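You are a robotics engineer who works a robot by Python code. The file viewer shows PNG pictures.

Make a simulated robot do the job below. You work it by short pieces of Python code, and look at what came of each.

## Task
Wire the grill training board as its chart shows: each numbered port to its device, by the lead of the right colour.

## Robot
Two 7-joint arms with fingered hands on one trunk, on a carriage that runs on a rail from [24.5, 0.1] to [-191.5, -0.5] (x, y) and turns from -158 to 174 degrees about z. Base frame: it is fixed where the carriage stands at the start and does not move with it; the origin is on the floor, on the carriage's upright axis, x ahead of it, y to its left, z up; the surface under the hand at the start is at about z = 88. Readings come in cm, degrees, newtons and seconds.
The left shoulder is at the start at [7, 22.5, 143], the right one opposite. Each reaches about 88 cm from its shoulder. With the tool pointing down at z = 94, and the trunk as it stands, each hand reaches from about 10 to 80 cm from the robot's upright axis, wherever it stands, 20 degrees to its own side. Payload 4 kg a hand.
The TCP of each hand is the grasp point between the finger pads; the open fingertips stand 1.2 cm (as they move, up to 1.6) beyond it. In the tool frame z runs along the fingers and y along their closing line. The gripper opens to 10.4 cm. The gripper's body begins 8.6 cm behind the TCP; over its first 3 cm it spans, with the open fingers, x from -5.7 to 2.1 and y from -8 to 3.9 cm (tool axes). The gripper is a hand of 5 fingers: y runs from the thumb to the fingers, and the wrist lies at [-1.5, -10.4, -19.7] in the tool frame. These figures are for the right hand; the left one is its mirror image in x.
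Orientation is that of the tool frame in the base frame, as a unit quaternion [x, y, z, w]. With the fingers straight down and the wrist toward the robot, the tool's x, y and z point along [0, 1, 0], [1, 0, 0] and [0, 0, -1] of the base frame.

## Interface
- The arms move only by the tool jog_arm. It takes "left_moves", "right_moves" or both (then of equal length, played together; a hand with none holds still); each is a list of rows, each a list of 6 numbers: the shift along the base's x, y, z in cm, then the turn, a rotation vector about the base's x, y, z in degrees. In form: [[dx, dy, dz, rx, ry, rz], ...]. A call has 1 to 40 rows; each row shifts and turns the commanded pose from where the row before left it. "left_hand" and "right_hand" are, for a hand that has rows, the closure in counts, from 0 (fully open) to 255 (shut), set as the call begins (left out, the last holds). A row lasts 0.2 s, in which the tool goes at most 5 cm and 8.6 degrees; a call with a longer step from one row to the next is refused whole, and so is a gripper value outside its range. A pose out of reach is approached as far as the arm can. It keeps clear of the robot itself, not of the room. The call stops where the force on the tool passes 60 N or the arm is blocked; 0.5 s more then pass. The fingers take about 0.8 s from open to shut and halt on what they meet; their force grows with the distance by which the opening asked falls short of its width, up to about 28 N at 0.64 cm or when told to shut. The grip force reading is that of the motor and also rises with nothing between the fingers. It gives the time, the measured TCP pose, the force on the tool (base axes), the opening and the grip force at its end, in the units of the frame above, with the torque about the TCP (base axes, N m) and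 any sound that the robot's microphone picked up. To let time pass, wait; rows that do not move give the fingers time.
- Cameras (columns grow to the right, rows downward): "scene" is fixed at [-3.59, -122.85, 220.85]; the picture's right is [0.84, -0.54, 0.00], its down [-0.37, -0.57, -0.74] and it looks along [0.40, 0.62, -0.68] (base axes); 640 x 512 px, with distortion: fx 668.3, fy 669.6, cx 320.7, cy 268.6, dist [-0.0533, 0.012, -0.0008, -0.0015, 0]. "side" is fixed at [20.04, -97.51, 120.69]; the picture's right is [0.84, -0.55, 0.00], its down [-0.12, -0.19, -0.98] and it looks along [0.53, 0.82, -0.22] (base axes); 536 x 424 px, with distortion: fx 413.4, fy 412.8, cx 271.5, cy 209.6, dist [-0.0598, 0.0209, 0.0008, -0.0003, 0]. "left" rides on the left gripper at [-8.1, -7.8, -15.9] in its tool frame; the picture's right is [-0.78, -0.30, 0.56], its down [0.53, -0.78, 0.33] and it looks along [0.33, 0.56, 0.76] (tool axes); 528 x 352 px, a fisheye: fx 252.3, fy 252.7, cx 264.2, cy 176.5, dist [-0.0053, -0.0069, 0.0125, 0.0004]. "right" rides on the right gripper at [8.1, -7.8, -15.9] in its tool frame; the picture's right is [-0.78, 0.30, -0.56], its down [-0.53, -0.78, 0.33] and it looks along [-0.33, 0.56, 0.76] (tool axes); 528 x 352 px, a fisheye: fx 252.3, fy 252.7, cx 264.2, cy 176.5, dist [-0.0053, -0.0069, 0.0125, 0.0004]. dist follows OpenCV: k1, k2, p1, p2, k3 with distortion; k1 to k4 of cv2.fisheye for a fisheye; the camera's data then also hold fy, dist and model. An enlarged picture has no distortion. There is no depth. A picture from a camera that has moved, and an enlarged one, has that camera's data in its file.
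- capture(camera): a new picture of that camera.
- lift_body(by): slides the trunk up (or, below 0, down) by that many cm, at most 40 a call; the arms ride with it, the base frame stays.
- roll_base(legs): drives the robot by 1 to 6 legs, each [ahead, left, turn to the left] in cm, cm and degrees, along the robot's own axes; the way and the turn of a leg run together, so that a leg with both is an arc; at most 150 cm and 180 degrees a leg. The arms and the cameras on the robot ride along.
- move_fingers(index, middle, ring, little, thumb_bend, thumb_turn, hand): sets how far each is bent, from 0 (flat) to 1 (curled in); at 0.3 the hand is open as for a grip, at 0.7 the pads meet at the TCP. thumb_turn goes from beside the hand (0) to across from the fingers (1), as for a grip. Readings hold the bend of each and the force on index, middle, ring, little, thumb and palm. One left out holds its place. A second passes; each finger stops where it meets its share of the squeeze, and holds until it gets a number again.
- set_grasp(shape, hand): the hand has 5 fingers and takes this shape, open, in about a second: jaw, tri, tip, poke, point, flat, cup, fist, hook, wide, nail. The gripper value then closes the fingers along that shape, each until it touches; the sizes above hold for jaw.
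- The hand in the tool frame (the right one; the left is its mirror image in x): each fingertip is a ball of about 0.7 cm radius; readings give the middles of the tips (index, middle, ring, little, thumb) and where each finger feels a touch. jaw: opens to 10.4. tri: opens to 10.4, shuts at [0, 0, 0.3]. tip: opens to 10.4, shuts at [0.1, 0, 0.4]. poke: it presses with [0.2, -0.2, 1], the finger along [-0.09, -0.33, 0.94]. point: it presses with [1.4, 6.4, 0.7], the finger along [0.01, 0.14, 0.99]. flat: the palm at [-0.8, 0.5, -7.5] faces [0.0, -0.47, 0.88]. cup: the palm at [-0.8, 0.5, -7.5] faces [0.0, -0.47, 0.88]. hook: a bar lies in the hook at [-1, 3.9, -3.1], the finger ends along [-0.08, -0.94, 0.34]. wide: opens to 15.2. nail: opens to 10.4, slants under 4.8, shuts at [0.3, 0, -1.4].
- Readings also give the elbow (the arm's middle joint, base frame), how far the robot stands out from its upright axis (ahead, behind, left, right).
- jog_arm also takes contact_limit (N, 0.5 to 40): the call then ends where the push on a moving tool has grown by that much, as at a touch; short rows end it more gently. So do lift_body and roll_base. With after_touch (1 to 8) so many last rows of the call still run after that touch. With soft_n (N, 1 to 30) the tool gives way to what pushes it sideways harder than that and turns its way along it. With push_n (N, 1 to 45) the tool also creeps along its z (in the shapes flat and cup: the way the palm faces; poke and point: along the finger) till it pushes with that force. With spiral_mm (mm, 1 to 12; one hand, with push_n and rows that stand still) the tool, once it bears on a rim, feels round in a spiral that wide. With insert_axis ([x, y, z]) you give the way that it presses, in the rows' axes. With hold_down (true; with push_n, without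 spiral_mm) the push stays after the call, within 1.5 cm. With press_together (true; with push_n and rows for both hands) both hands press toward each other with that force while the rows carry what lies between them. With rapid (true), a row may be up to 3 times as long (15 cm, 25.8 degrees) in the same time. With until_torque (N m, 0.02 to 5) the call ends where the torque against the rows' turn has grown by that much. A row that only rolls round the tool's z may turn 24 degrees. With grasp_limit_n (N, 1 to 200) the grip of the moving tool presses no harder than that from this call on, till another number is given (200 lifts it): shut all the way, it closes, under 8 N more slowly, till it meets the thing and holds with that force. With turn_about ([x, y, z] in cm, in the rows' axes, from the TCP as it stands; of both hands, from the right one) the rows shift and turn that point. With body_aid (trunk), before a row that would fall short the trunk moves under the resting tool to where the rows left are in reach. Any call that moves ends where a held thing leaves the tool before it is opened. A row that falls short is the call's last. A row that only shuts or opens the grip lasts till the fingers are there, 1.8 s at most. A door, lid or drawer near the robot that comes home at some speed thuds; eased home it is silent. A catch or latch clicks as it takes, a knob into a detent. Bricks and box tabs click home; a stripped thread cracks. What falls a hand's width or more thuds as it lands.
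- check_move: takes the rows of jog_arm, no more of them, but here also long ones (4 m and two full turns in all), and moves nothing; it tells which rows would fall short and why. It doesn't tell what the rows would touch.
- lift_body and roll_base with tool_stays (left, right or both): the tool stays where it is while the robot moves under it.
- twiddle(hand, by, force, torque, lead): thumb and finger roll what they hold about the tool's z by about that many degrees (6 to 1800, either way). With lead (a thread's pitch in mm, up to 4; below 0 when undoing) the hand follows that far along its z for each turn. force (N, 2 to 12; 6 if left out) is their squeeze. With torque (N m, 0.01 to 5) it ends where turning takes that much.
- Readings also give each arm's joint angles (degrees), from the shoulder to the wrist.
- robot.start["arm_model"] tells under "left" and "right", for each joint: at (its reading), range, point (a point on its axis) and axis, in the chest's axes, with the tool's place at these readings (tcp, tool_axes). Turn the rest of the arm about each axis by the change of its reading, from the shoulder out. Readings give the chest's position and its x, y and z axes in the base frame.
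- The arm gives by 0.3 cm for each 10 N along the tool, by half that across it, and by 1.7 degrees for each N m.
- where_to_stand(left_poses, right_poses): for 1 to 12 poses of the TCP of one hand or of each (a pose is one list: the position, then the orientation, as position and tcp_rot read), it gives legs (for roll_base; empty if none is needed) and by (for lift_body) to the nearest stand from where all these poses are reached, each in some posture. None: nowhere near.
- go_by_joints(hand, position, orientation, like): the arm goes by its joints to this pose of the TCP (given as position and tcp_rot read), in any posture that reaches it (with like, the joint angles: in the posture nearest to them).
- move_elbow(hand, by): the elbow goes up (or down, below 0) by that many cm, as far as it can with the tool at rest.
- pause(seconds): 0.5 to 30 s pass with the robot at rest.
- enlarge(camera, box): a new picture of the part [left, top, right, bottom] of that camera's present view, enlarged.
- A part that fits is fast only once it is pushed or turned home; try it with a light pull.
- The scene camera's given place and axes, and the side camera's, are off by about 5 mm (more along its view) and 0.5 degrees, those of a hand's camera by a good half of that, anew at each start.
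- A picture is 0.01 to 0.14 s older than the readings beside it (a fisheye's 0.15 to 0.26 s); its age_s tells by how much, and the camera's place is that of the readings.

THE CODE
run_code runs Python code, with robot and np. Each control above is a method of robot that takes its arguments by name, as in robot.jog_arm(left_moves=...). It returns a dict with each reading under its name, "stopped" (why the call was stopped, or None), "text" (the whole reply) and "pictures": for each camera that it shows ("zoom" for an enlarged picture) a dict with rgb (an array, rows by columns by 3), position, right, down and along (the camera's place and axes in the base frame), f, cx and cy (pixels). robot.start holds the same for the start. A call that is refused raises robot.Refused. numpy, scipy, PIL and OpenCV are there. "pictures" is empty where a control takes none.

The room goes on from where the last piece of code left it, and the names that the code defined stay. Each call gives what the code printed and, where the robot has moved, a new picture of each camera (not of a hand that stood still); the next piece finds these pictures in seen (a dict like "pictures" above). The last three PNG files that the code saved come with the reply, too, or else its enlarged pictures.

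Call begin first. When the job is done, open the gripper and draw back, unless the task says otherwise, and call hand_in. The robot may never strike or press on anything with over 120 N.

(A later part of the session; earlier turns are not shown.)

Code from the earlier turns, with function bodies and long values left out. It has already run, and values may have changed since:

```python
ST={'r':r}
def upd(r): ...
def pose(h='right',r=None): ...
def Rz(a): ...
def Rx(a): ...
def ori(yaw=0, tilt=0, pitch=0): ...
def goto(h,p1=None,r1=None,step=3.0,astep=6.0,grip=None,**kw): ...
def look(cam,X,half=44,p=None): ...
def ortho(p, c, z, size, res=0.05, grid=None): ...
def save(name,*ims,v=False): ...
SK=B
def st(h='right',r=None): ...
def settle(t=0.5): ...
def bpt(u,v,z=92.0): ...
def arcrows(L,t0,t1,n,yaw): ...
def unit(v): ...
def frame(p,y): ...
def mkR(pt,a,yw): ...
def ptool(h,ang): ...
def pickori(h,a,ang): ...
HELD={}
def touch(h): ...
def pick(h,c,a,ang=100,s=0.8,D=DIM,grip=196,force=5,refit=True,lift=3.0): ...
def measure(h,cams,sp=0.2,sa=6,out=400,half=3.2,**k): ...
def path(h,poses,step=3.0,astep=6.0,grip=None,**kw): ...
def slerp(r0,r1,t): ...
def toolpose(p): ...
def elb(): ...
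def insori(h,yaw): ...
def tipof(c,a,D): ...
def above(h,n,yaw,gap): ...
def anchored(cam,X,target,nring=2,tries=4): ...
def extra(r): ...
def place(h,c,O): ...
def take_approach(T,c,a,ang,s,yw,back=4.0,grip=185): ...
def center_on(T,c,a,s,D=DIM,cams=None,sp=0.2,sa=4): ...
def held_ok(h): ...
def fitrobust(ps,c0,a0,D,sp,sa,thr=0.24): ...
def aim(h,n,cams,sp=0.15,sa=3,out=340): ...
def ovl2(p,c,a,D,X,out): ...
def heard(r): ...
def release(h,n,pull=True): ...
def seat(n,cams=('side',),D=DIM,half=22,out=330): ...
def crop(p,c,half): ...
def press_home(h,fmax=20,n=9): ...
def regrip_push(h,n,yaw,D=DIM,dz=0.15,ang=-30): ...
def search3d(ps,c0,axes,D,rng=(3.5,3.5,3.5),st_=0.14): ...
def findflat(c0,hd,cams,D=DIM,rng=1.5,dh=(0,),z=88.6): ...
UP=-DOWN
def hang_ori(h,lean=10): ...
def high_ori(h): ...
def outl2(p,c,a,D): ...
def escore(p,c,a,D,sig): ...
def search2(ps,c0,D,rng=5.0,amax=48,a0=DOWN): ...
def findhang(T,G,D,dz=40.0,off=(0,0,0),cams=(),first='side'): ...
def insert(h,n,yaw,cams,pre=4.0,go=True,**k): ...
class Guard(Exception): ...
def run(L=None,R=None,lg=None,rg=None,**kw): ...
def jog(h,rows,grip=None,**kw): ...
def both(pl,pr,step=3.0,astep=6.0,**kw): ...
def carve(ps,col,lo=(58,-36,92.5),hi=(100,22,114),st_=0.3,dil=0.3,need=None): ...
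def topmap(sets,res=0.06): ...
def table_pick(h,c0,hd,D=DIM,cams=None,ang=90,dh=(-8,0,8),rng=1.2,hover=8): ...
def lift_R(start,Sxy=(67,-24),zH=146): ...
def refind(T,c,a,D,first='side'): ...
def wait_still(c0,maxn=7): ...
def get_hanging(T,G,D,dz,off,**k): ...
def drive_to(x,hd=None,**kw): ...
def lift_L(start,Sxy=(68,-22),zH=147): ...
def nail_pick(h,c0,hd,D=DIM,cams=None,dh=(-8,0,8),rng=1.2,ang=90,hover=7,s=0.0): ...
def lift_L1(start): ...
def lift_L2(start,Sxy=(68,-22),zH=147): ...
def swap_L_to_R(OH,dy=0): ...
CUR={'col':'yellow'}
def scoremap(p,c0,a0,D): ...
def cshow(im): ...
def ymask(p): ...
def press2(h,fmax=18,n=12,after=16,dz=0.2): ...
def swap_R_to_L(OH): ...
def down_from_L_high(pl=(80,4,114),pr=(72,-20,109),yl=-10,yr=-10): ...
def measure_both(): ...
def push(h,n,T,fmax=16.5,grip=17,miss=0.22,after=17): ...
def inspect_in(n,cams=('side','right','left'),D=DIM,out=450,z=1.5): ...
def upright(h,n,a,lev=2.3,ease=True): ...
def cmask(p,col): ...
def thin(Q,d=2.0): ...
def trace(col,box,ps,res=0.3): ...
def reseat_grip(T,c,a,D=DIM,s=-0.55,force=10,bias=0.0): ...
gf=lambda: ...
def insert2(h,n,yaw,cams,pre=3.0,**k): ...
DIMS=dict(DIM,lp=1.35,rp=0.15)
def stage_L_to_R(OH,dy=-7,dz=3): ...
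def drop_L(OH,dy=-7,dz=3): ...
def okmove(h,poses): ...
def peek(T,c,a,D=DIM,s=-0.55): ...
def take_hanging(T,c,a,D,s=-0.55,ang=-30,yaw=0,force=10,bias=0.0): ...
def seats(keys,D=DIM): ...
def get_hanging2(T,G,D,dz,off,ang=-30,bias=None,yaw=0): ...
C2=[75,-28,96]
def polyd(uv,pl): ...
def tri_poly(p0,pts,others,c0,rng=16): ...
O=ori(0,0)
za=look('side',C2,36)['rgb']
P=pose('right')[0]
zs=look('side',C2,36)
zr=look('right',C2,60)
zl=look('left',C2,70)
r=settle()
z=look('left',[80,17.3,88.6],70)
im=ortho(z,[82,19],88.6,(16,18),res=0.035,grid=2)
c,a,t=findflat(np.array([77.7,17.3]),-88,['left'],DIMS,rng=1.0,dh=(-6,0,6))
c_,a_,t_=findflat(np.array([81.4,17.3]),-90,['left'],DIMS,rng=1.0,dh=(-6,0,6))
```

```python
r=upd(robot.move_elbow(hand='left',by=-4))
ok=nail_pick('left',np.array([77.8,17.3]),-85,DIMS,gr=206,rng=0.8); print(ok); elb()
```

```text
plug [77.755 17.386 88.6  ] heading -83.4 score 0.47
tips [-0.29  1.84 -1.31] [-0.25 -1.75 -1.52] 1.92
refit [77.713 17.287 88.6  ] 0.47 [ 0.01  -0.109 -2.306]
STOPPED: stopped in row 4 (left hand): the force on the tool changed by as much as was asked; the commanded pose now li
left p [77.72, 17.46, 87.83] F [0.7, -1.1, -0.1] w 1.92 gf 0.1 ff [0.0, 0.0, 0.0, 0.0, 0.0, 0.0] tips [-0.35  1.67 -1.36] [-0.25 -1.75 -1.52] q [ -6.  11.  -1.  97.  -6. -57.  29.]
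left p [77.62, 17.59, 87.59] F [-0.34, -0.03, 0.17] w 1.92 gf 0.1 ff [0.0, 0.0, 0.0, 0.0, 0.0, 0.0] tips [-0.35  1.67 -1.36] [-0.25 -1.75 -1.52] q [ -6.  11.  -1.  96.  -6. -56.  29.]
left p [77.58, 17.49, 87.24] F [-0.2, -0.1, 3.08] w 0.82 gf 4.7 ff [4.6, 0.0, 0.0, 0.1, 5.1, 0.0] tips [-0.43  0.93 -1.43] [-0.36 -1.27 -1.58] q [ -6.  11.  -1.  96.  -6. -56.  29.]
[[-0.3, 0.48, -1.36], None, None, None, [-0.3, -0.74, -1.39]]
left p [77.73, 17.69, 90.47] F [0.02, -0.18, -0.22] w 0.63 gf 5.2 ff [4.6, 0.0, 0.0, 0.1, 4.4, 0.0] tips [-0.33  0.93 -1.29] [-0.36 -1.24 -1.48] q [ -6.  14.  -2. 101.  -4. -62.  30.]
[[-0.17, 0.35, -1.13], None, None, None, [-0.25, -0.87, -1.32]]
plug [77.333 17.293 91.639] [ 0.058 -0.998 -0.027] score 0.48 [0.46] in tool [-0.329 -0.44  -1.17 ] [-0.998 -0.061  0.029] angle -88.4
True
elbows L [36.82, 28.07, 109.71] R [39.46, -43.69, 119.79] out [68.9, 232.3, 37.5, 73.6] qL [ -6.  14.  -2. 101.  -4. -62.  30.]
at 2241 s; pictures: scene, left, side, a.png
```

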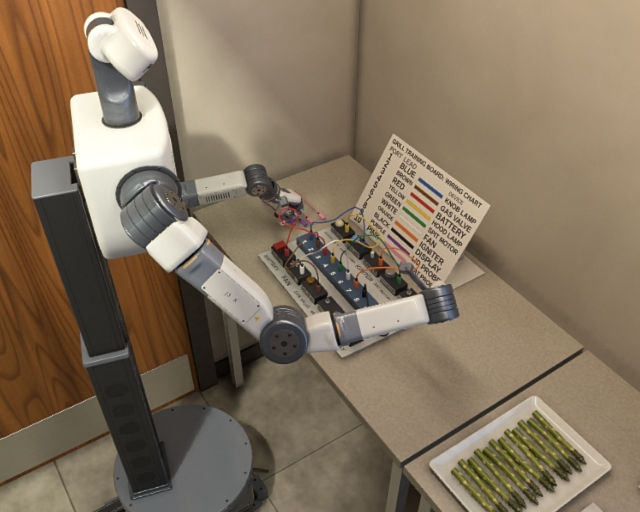

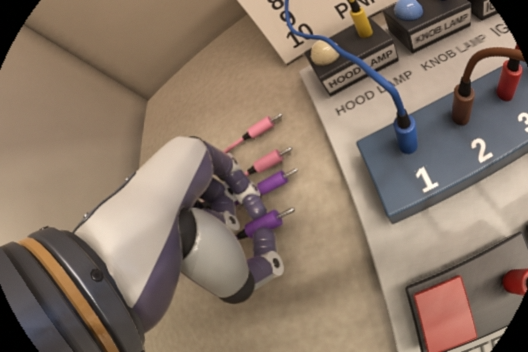

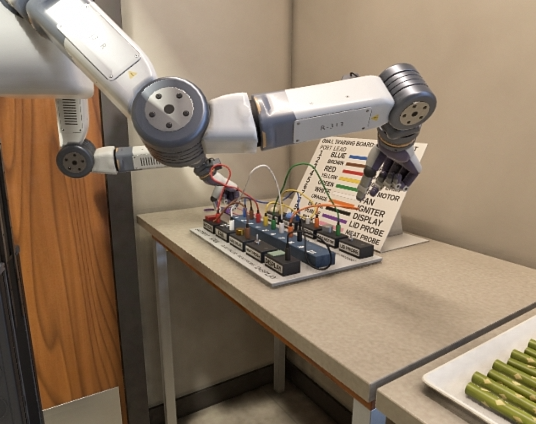

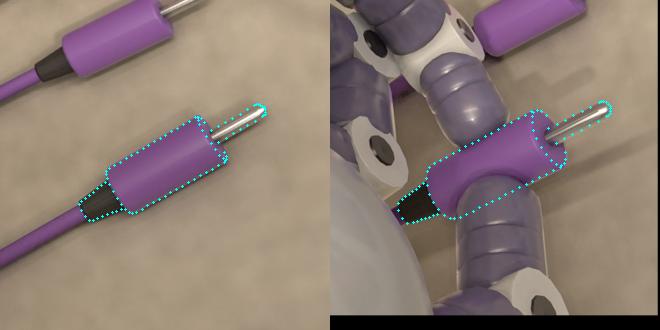

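```python
def lift_left_and_carry(x,y):
    W=[([x,y+2,101],ori(18,-28)),([x+1,y+2,111],ori(42,-58)),([x+2,y+2,121],ori(58,-78))]
    o=okmove('left',W); print(o)
    if o!='ok': return None
    r=upd(robot.move_elbow(hand='left',by=-4))
    for P_,O_ in W:
        r=path('left',[(P_,O_)],step=2.0,astep=5)
        if r['left_elbow'][1]>29: r=upd(robot.move_elbow(hand='left',by=-4))
    r=settle(); elb(); st('left'); print(touch('left'))
    c1,a1,t=measure('left',['left'],out=330,sp=0.12,sa=6); save('b.png',*t)
    ct,at,D=HELD['left']; O1=mkR(at,Rz(55).apply(Rx(10).apply(UP)),Rz(55).apply([1,0,0]))
    r=path('left',[([x+2,y+2,135],O1),([84,19,155],O1)],step=2.0,astep=5); elb()
    r=goto('right',[78,-45,113],ori(0,30),grip=180)
    drive_to(9.5); elb()
    OH=hang_ori('left',12); W=[([66,-6,156],slerp(O1,OH,0.5)),([65,-24,155],OH),([66,-31,151],OH)]
    o=okmove('left',W); print(o)
    if o!='ok': return None
    r=path('left',W,step=1.2,astep=4); elb(); st('left'); r=upd(robot.move_elbow(hand='right',by=-8)); r=settle(3); return OH
OH=lift_left_and_carry(80,17.5)
if OH is not None: ok=get_hanging2('right','left',DIMS,39.3,(0,2,0)); print(ok); elb(); gf()
```

```text
ok
elbows L [30.96, 24.17, 109.37] R [39.62, -43.69, 119.9] out [68.9, 232.3, 40.6, 73.6] qL [-13.   4.  14. 133. -10. -41.  97.]
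left p [81.73, 19.78, 120.97] F [0.06, 0.03, -0.17] w 0.64 gf 5.0 ff [4.2, 0.1, 0.1, 0.1, 4.1, 0.1] tips [-0.39  0.9  -1.41] [-0.36 -1.24 -1.48] q [-13.   4.  14. 133. -10. -41.  97.]
[[-0.29, 0.41, -1.26], None, None, None, [-0.29, -0.82, -1.32]]
plug [ 80.68   19.956 121.435] [ 0.126 -0.175  0.976] score 0.50 [0.48] in tool [-0.258 -0.43  -1.137] [-0.997 -0.078 -0.013] angle -90.7
elbows L [65.12, 29.12, 126.78] R [39.62, -43.6, 119.67] out [68.9, 232.3, 45.8, 73.6] qL [  54.   28.    4.  133.   10. -110.  102.]
base [9.96, 0.45, -14.8] None L [70.25, 18.82, 154.9] R [64.34, -45.03, 112.96] [51.07, 28.87, 127.26]
elbows L [51.07, 28.87, 127.26] R [25.66, -44.1, 119.89] out [69.9, 218.9, 45.9, 70.0] qL [  55.   28.    3.  133.   11. -110.  102.]
ok
elbows L [55.32, 14.43, 136.08] R [25.43, -44.11, 119.69] out [69.8, 218.9, 32.2, 70.0] qL [ 77.   8. -51.  95.  31. -64. 122.]
left p [65.99, -30.88, 151.25] F [0.5, -0.1, -0.5] w 0.64 gf 5.4 ff [4.1, 0.1, 0.0, 0.1, 4.0, 0.0] tips [-0.39  0.9  -1.41] [-0.36 -1.24 -1.48] q [ 77.   8. -51.  95.  31. -64. 122.]
still [0]
search [ 65.965 -28.335 111.789] [ 0.002  0.022 -1.   ] 0.51 rel [ -0.035   2.545 -39.461]
hang [ 65.953 -28.337 111.79 ] [ 0.001  0.019 -1.   ] [0.57, 0.52]
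kink toward the hand -1
err tool [ 0.056  0.243 -0.074] outward 0.01 score 0.48
err tool [-0.047  0.227  0.054] outward -0.01 score 0.31
other hand gf 5.3
right p [66.01, -28.52, 112.66] F [-0.22, -0.21, 0.1] w 0.58 gf 10.4 ff [9.2, 0.0, 0.1, 0.0, 9.4, 0.1] tips [0.08 0.95 0.34] [ 0.03 -1.07  0.23] q [ 31.  13.  -6.  90.  46. -82.   8.]
[[-0.03, 0.65, 0.41], None, None, None, [-0.1, -0.59, 0.25]]
err tool [-0.103  0.06   0.02 ] outward -0.08 score 0.29
True
elbows L [55.12, 14.34, 135.98] R [26.99, -35.23, 115.34] out [67.4, 218.9, 32.3, 70.0] qL [ 77.   8. -52.  95.  31. -64. 122.]
gf L 5.0 R 10.0
at 2308 s; pictures: scene, right, left, side, b.png, a.png
```

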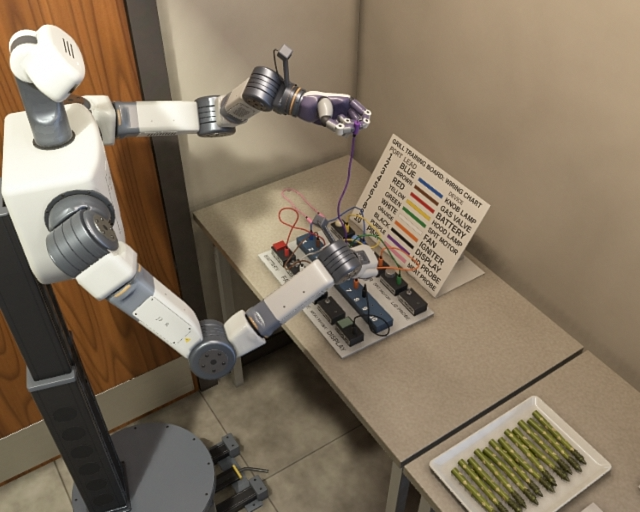

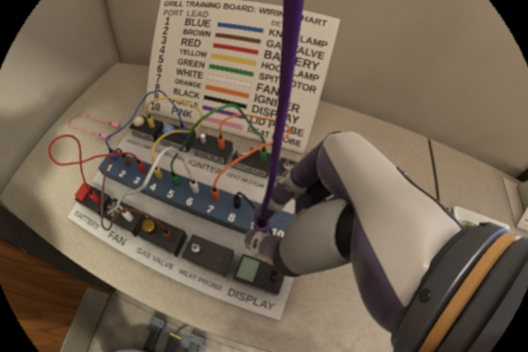

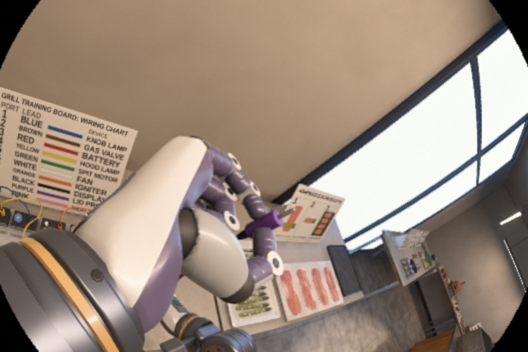

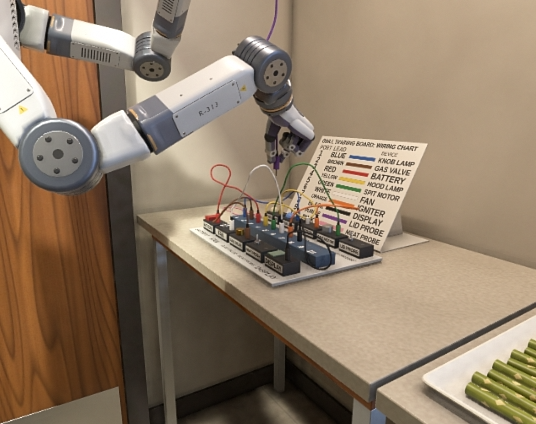

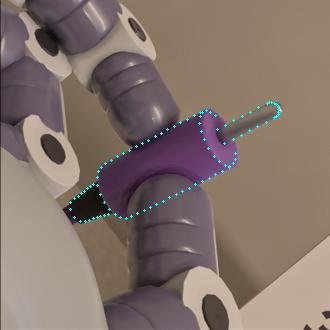

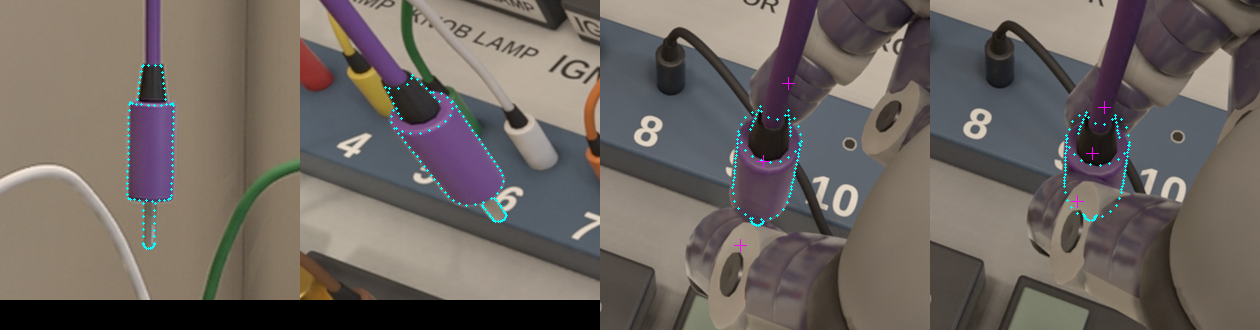

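```python
def second_take_L(OH,D,dy=-7,dz=3):
    stage_L_to_R(OH,dy,dz)
    r=jog('left',[[0]*6]*4,grip=150); HELD.pop('left',None); gf()
    r=goto('left',[65,-12+dy,121+dz],OH); r=upd(robot.set_grasp(shape='tip',hand='left'))
    r=path('left',[([64,-13+dy,112+dz],ori(0,-30))],grip=180); r=upd(robot.move_elbow(hand='left',by=-8)); elb(); gf()
    PR,RR=pose('right'); ST['RR']=RR
    r=goto('right',[67,-35,149.5],Rz(-72)*RR,step=1,astep=3); r=settle(2); st('right')
    off=Rz(-72).apply([-6.2,0,0])
    ok=get_hanging2('left','right',D,35.6,off,ang=-30,yaw=12); print(ok); elb(); gf(); return ok
ok=second_take_L(OH,DIMS)
```

```text
gf L 5.1 R 9.9
[-0.08, 0.57, 0.39] [-0.11, -0.69, 0.27]
gf L 5.1 R 10.2
[0.01, 0.62, 0.36] [-0.15, -0.63, 0.26]
gf L 5.4 R 10.0
[-0.04, 0.6, 0.39] [-0.03, -0.61, 0.27]
gf L 5.4 R 10.3
[-0.05, 0.62, 0.4] [-0.12, -0.65, 0.29]
elbows L [46.47, 23.31, 118.38] R [37.11, -43.21, 133.73] out [69.3, 218.9, 39.2, 70.0] qL [ 41.  19. -54. 102.   8. -40. 122.]
right p [71.08, -31.82, 145.77] F [1.1, 0.3, 0.0] w 0.58 gf 10.3 ff [9.2, 0.0, 0.0, 0.0, 9.1, 0.0] tips [0.08 0.95 0.34] [ 0.03 -1.07  0.23] q [ 70.  23. -16.  81.  77. -91. -88.]
gf L 0.1 R 10.2
goto residual [ 0.27  0.33 -0.04] 0.1
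path residual [-0.09 -0.57  0.15] 0.5
elbows L [46.26, 19.44, 118.66] R [37.11, -43.21, 133.73] out [69.2, 218.9, 34.5, 70.0] qL [ 42.  12. -52. 103.  13. -82.  84.]
gf L 0.1 R 9.4
right p [66.82, -35.21, 149.64] F [-0.09, -0.01, -0.26] w 0.55 gf 10.1 ff [10.0, 0.1, 0.0, 0.0, 9.6, 0.1] tips [0.14 0.95 0.42] [ 0.09 -1.24  0.28] q [  79.   19.  -36.  100.   19. -108.  -24.]
still [0]
search [ 64.291 -30.393 114.195] [ 0.31   0.223 -0.924] 0.48 rel [ -2.529   4.817 -35.445]
hang [ 64.268 -30.448 114.212] [ 0.315  0.197 -0.928] [0.53, 0.42]
kink toward the hand 7
err tool [ 0.141  0.056 -0.111] outward -0.18 score 0.51
err tool [ 0.294  0.083 -0.109] outward -0.31 score 0.46
err tool [ 0.096  0.082 -0.012] outward -0.09 score 0.45
other hand gf 9.7
left p [64.08, -30.33, 115.04] F [-0.11, -0.19, 0.07] w 0.76 gf 9.7 ff [9.2, 0.1, 0.0, 0.0, 9.1, 0.0] tips [-0.08  1.09  0.45] [ 0.   -1.01  0.33] q [ 58.  -5. -79.  82.  -4. -89. 104.]
[[0.03, 0.61, 0.36], None, None, None, [-0.05, -0.65, 0.29]]
err tool [ 0.197 -0.08  -0.108] outward -0.22 score 0.29
err tool [ 0.242  0.169 -0.03 ] outward -0.23 score 0.46
err tool [ 0.089  0.108 -0.048] outward -0.10 score 0.45
other hand gf 9.9
left p [64.27, -30.04, 115.01] F [0.05, -0.22, 0.11] w 0.82 gf 9.9 ff [8.7, 0.0, 0.1, 0.0, 8.7, 0.0] tips [-0.09  1.14  0.4 ] [ 0.06 -1.13  0.34] q [ 59.  -5. -80.  82.  -3. -89. 106.]
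[[0.02, 0.58, 0.42], None, None, None, [-0.02, -0.65, 0.3]]
err tool [-0.064 -0.602 -0.278] outward -0.08 score 0.37
True
elbows L [49.06, 8.18, 125.39] R [39.37, -41.28, 137.96] out [66.5, 218.9, 28.4, 70.0] qL [ 59.  -5. -80.  82.  -3. -89. 106.]
gf L 10.4 R 10.5
at 2364 s; pictures: scene, right, left, side, a.png
```

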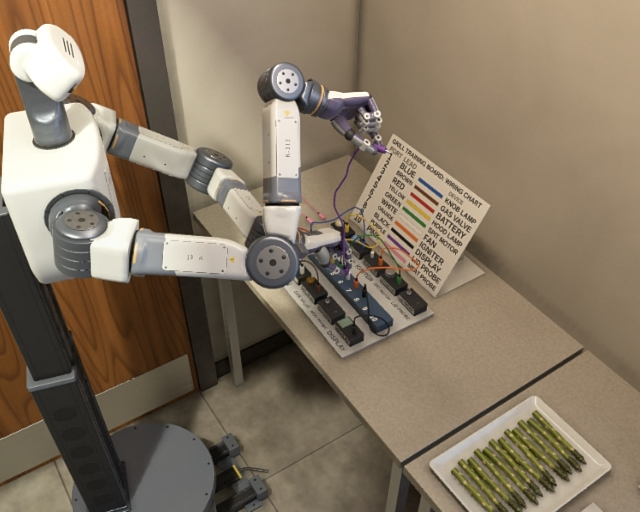

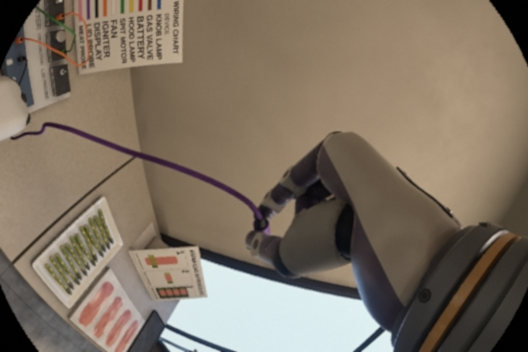

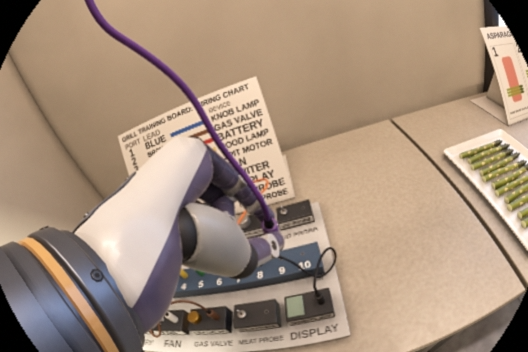

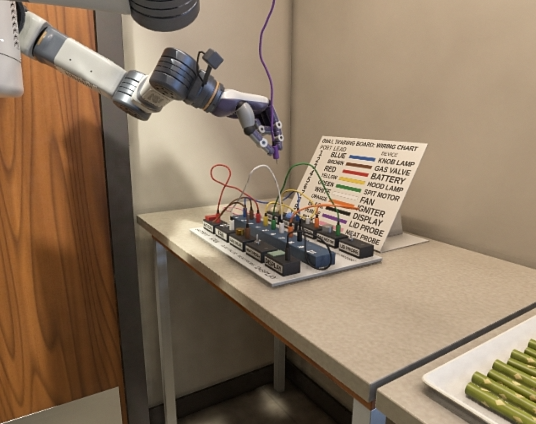

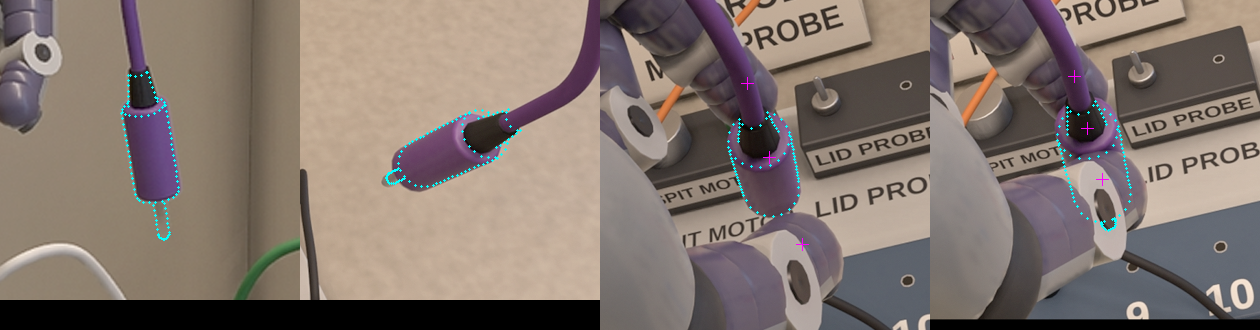

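```python
def down_from_R_high(RR):
    r=jog('right',[[0,0,-1,0,0,0]]*3)
    c1,a1,t=measure('left',['left','side'],out=330,sp=0.12,sa=4); save('b.png',*t)
    OL=insori('left',-10); OR=insori('right',-5); O0=pose('left')[1]
    r=both(([64,-21,119],slerp(O0,OL,0.5)),([69,-35,142],RR),step=2.0,astep=5); gf()
    r=both(([63,-15,120],OL),([66,-36,131],slerp(RR,OR,0.45)),step=2.0,astep=5); gf()
    r=both(([64,-13,120],OL),([61,-35,114],OR),step=2.0,astep=5); gf(); elb()
    r=upd(robot.move_elbow(hand='right',by=-10)); r=upd(robot.move_elbow(hand='left',by=-6)); elb()
    drive_to(23.9); r=settle(0.8); measure_both()
down_from_R_high(ST['RR'])
```

```text
plug [ 64.272 -30.172 114.15 ] [ 0.252  0.071 -0.965] score 0.32 [0.22, 0.43] in tool [ 0.281 -0.299  0.787] [ 0.397 -0.092  0.913] angle 23.5
gf L 9.5 R 10.7
gf L 10.3 R 10.2
gf L 9.7 R 10.0
elbows L [51.95, 29.09, 128.55] R [20.05, -40.69, 114.98] out [63.3, 218.9, 46.3, 70.0] qL [ 60.  32. -67. 115.  32. -76.  86.]
elbows L [49.1, 26.78, 122.52] R [22.92, -35.09, 113.03] out [63.2, 218.9, 43.4, 70.0] qL [ 48.  26. -52. 115.  26. -82.  75.]
base [23.62, 0.32, -15.0] None L [78.13, -13.19, 119.99] R [75.04, -34.96, 113.66] [63.14, 26.61, 122.6]
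plug [ 77.852 -13.213 119.034] [ 0.089  0.091 -0.992] score 0.40 [0.34, 0.49, 0.44] in tool [ 0.341 -0.196  0.793] [ 0.497 -0.018  0.868] angle 29.8
plug [ 74.59  -34.793 112.795] [ 0.083 -0.04  -0.996] score 0.32 [0.19, 0.48, 0.4] in tool [-0.32  -0.127  1.065] [-0.555  0.026  0.832] angle -33.7
left p [77.87, -13.23, 119.99] F [0.2, 0.0, -0.06] w 0.87 gf 10.3 ff [9.2, 0.1, 0.0, 0.1, 9.4, 0.0] tips [-0.09  1.14  0.4 ] [ 0.06 -1.13  0.34] q [ 48.  26. -52. 115.  26. -82.  74.]
right p [74.59, -34.95, 113.81] F [-0.2, -0.15, -0.37] w 0.55 gf 9.4 ff [9.4, 0.0, 0.0, 0.0, 9.4, 0.0] tips [0.22 0.88 0.42] [-0.06 -1.18  0.32] q [ 23.  14.   8.  99.  47. -86.   4.]
at 2380 s; pictures: scene, right, left, side, b.png, a.png
```

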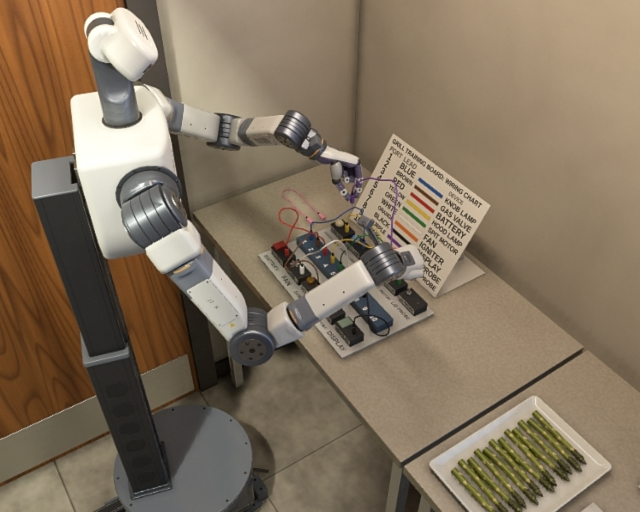

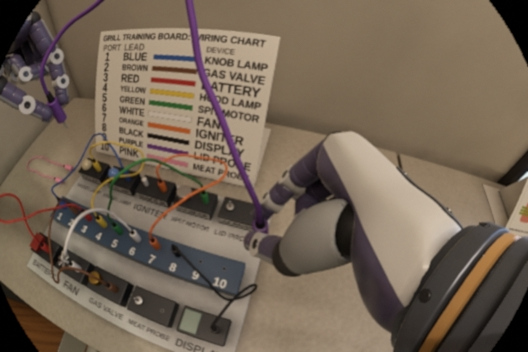

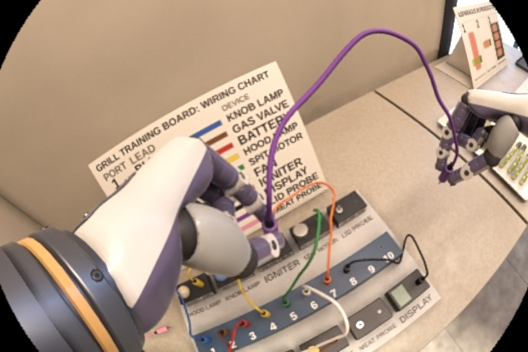

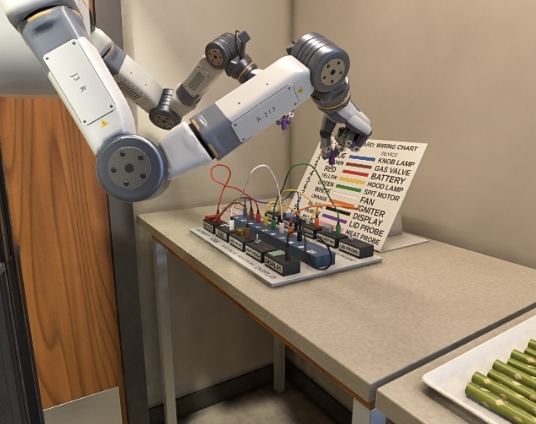

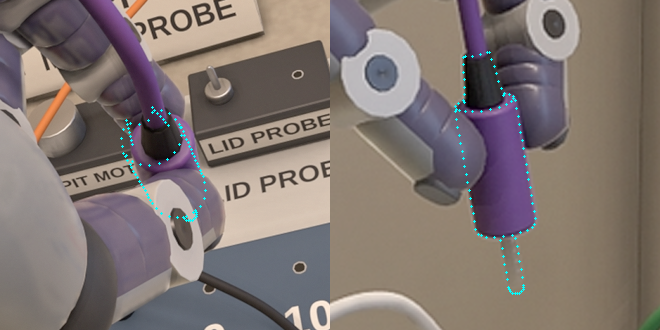

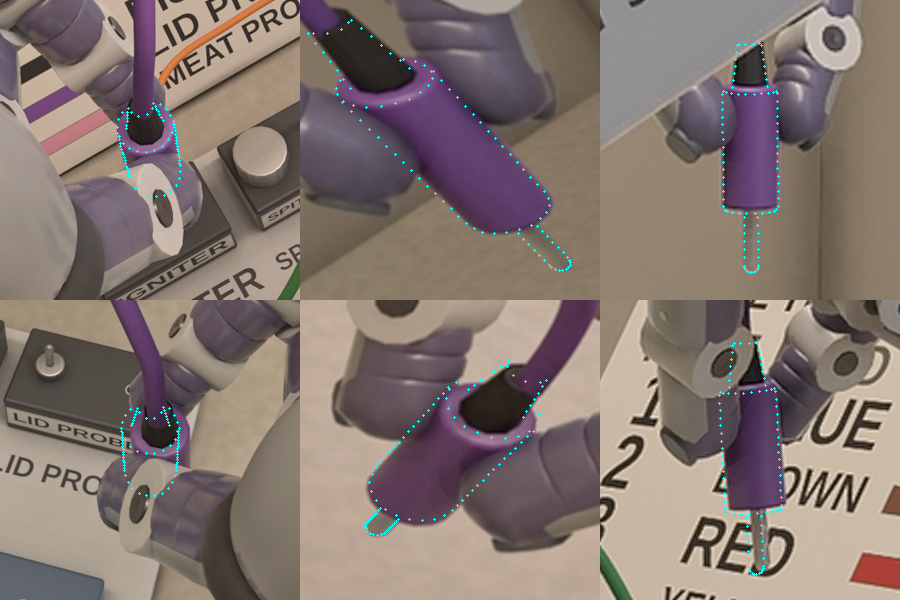

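```python
r=upd(robot.move_elbow(hand='left',by=-8))
r=both(([82,-12,116.5],insori('left',-10)),([77,-31,104],insori('right',-8)),step=1.5,contact_limit=3); gf(); r=settle()
c2,a2,t3=measure('right',['right','left','side'],out=330,sp=0.15,sa=5,nstart=8); save('b.png',*t3)
T=insert('right',9,-8,['right','left','side'],pre=3.0,go=False); st('right')
```

```text
gf L 10.4 R 10.3
plug [ 76.775 -30.994 103.054] [-0.025 -0.032 -0.999] score 0.44 [0.35, 0.5, 0.49] in tool [-0.524 -0.192  0.812] [-0.585  0.009  0.811] angle -35.8
tip-socket [-0.037  0.117  1.074] axis [-0.002  0.012 -1.   ] scores [0.26, 0.38, 0.38] anch [0, 1, 1]
right p [76.8, -25.99, 96.71] F [0.44, 0.31, 0.46] w 0.69 gf 10.4 ff [9.8, 0.0, 0.1, 0.1, 9.5, 0.1] tips [0.14 0.99 0.36] [ 0.11 -1.1   0.26] q [ 15.  12. -10.  82.  47. -57.   5.]
at 2390 s; pictures: scene, right, left, side, b.png, a.png
```

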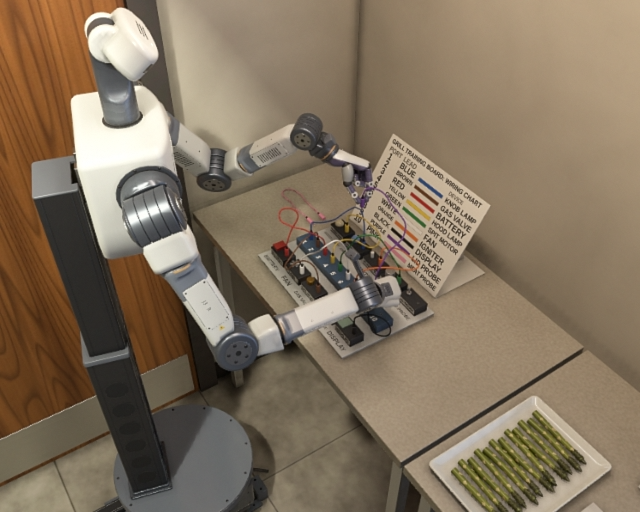

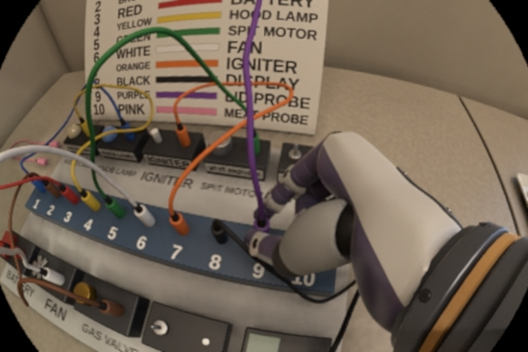

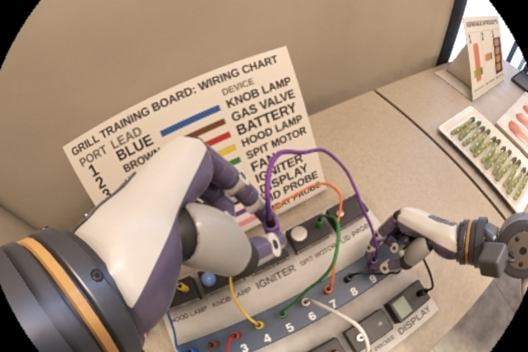

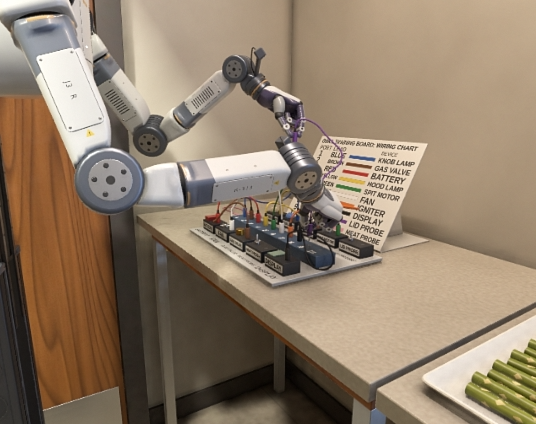

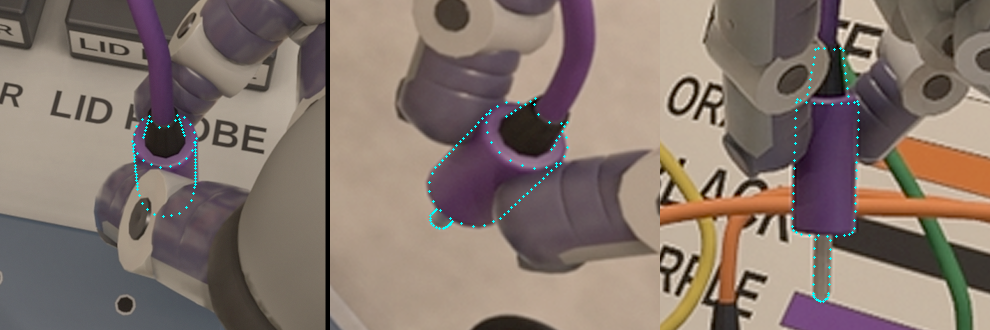

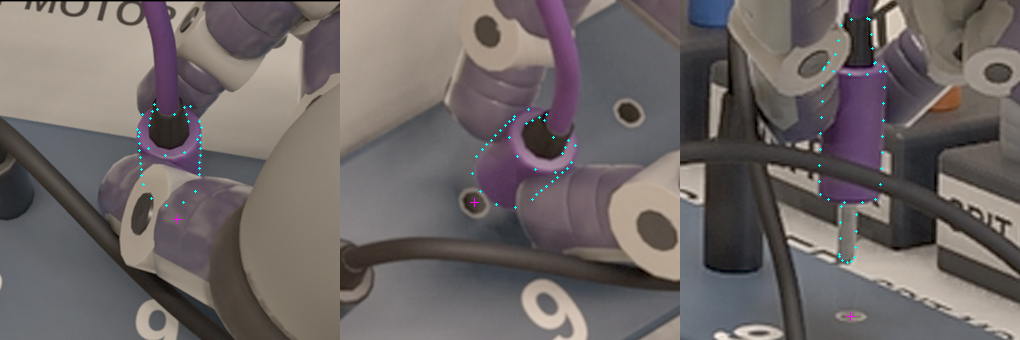

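```python
h='right'; n=9; cams=['right','left','side']
d=SK[n]-T; r=jog(h,[[d[0],d[1],d[2]+0.4,0,0,0]]+[[0]*6]*2); r=settle()
c,a,T,t=aim(h,n,cams,sp=0.1,sa=2); save('b.png',*t)
def push(h,n,T,fmax=16.5,grip=17,miss=0.22,after=17):
    d=SK[n]-T; log=[]; snap=False
    r=jog(h,[[d[0],d[1],d[2]+0.3,0,0,0]]+[[0]*6]*2); z0=pose(h)[0][2]-0.3
    if r[h+'_mean force'][2]>2.5: print('early contact',r[h+'_mean force']); return False
    tight=False; cmd=-0.3
    for i in range(28):
        dz=0.3 if i<2 else 0.2; F=np.array(ST['r'][h+'_mean force']); lat=F[:2]*0.04 if np.hypot(F[0],F[1])>1.1 else np.zeros(2)
        r=jog(h,[[lat[0],lat[1],-dz,0,0,0]]+[[0]*6]*2); F=np.array(r[h+'_mean force']); hd=heard(r); cmd+=dz; dep=z0-pose(h)[0][2]
        log.append('%.2f:%.1f%s%s'%(dep,F[2],'(%.1f,%.1f)'%(F[0],F[1]) if np.hypot(F[0],F[1])>1.1 else '','*'+hd[0][7:] if hd else ''))
        if r['stopped']: break
        if any('snap' in x or 'click' in x for x in hd): snap=True
        if not tight and F[2]>4.5 and dep<miss and cmd<0.75: log.append('MISS?'); break
        if F[2]>(after if snap else fmax) or np.hypot(F[0],F[1])>5: break
        if not tight and F[2]>3 and dep>=miss:
            r=jog(h,[[0]*6]*2,grip=255,grasp_limit_n=grip); tight=True
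    print(' '.join(log)); return snap
if np.linalg.norm((T-SK[n])[:2])<0.25:
    s_=push(h,n,T,fmax=8,grip=15,after=14); print(s_); r=settle(); st(h); print(touch(h))
    c3,a3=inspect_in(n,cams,DIMS,z=1.4 if s_ else 2.0)
```

```text
tip-socket [-0.033 -0.076  0.401] axis [-0.015  0.016 -1.   ] scores [0.15, 0.39, 0.46] anch [0, 1, 1]
0.05:-0.1 0.38:0.9 0.48:2.9 0.60:3.7 0.73:2.8 0.95:4.7 1.05:6.1 1.13:9.1
False
right p [76.89, -25.96, 94.55] F [0.07, -0.11, 8.67] w 0.76 gf 15.0 ff [15.6, 0.0, 0.1, 0.0, 15.6, 0.0] tips [0.11 0.9  0.38] [ 0.11 -1.16  0.29] q [ 15.  12. -11.  78.  50. -53.   2.]
[[0.22, 0.52, 0.26], None, None, None, [0.1, -0.63, 0.16]]
plug rel [0.058 0.024 1.755] [-0.013 -0.01  -1.   ] 0.36
at 2399 s; pictures: scene, right, side, b.png, a.png
```

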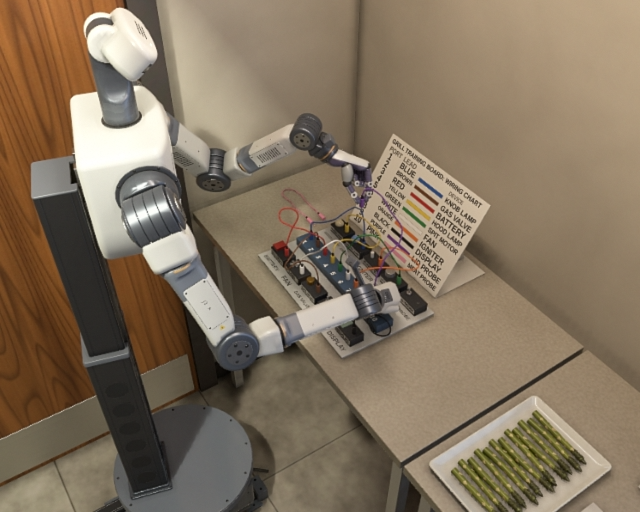

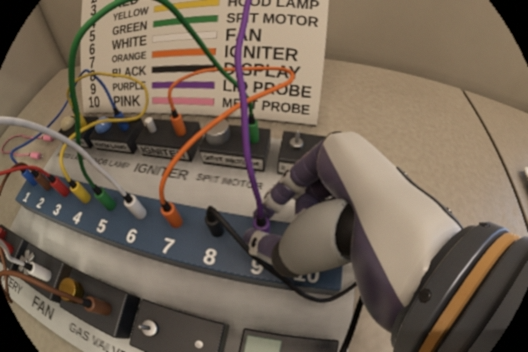

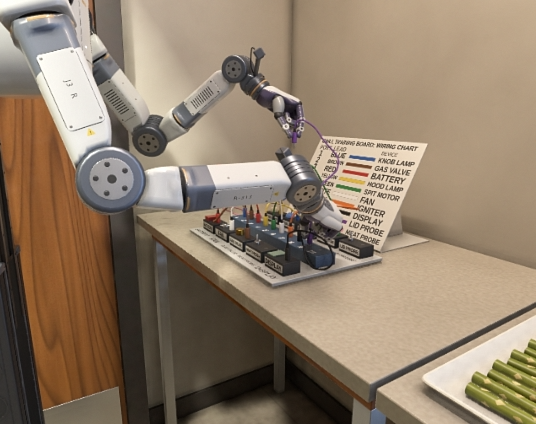

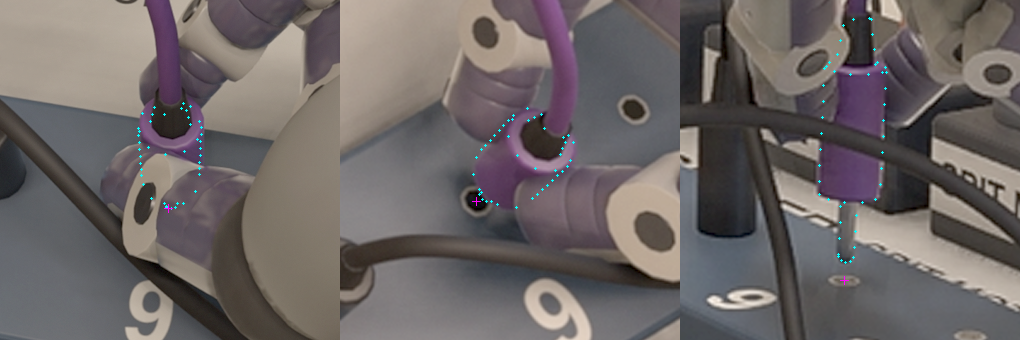

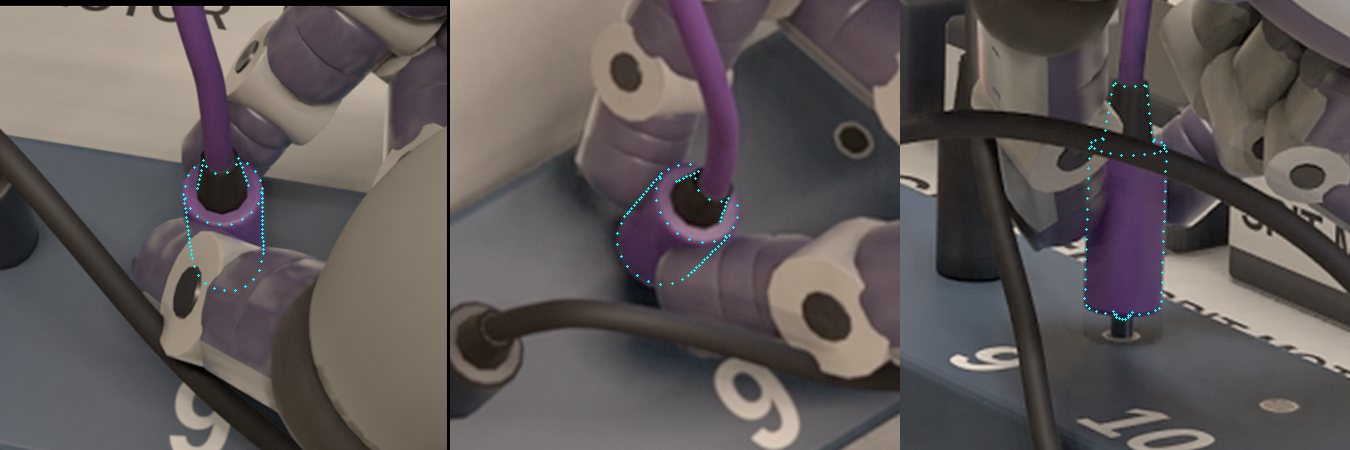

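```python
s_=press2(h,fmax=17.5,after=16); print(s_); r=settle(); st(h)
if s_: release(h,n,pull=False); save('a.png',*seat(n,('side','left'),DIMS,out=340))
else: c3,a3=inspect_in(n,cams,DIMS,z=1.6)
```

```text
0.10:10.4(0.6,0.4)[0.10,0.14] 0.21:11.1(0.7,0.2)[0.22,0.27] 0.53:9.2(0.6,0.1)[0.22,0.27]*snap 0.61:11.9(0.1,0.3)[0.22,0.27] 0.63:13.8(-1.2,-0.1)[0.23,0.27] 0.62:16.2(0.0,0.7)[0.23,0.38]
True
right p [77.02, -26.01, 93.93] F [-0.26, 0.33, 16.41] w 0.8 gf 15.3 ff [16.4, 0.1, 0.0, 0.1, 16.6, 0.0] tips [0.23 0.78 0.24] [ 0.38 -1.18  0.27] q [ 15.  12. -11.  76.  51. -52.   0.]
pull [2.51, 0.4, 1.22] []
right p [76.14, -31.01, 98.54] F [-0.2, 0.0, -1.3] w 2.03 gf 0.2 ff [0.0, 0.0, 0.0, 0.0, 0.1, 0.0] tips [-0.02  1.66  0.38] [-0.02 -1.79  0.36] q [ 16.  18.  -8.  82.  54. -59.   3.]
seat 9 off [-0.004 -0.016 -0.063] axis [-0.022 -0.039 -0.999] 0.35
at 2410 s; pictures: scene, right, side, a.png
```

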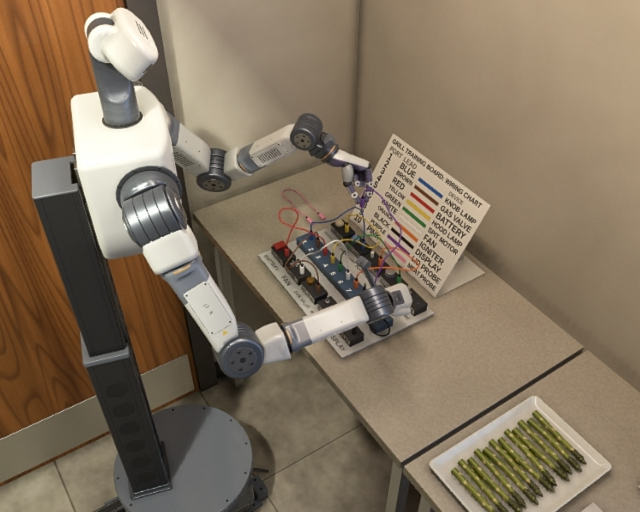

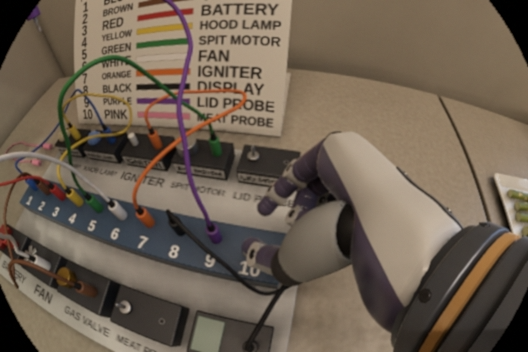

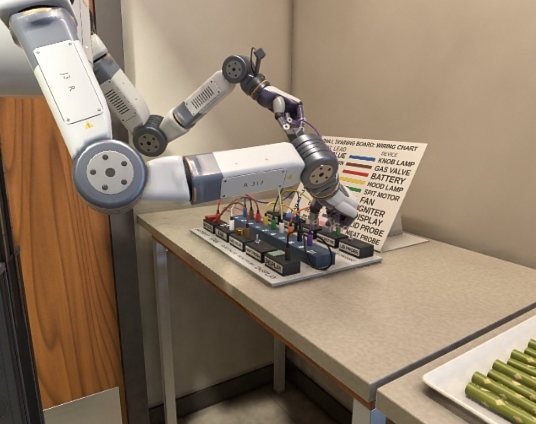

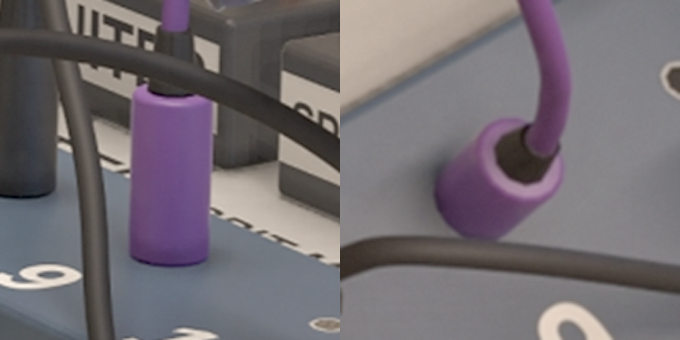

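```python
P,R=pose('right')
r=path('right',[(P+[1,-5,6],R),([76,-53,108],ori(15,28))],step=1.5,grip=180,contact_limit=3); r=upd(robot.move_elbow(hand='right',by=-8)); elb()
drive_to(23.9,-28,tool_stays='both'); elb(); gf(); r=upd(robot.move_elbow(hand='left',by=-8)); elb()
for yw in (0,12,25):
    P,O=above('left','lid',yw,7); print(yw,okmove('left',[([86,-26,117],O),(P+[0,0,6],O),(P,O),(P-[0,0,9],O)]))
C3=[84,-26,103]; r=settle(); save('a.png',look('side',C3,60)['rgb'],look('right',C3,100)['rgb'])
```

```text
elbows L [56.56, 21.67, 115.64] R [43.67, -45.9, 125.68] out [71.3, 232.3, 36.3, 74.0] qL [ 32.  13. -28. 106.  23. -80.  52.]
base [23.55, 0.15, -21.9] None L [82.01, -12.19, 116.39] R [75.91, -53.15, 107.87] [57.72, 22.11, 114.58]
elbows L [57.72, 22.11, 114.58] R [44.94, -45.43, 130.83] out [76.0, 224.3, 40.2, 101.5] qL [ 27.  20. -22. 112.  24. -81.  54.]
gf L 10.5 R 0.1
elbows L [53.47, 15.21, 112.0] R [44.94, -45.43, 130.83] out [75.9, 224.3, 31.2, 101.5] qL [ 23.   6. -10. 112.  16. -86.  39.]
0 ok
12 ok
25 ok
at 2425 s; pictures: scene, right, side, a.png
```

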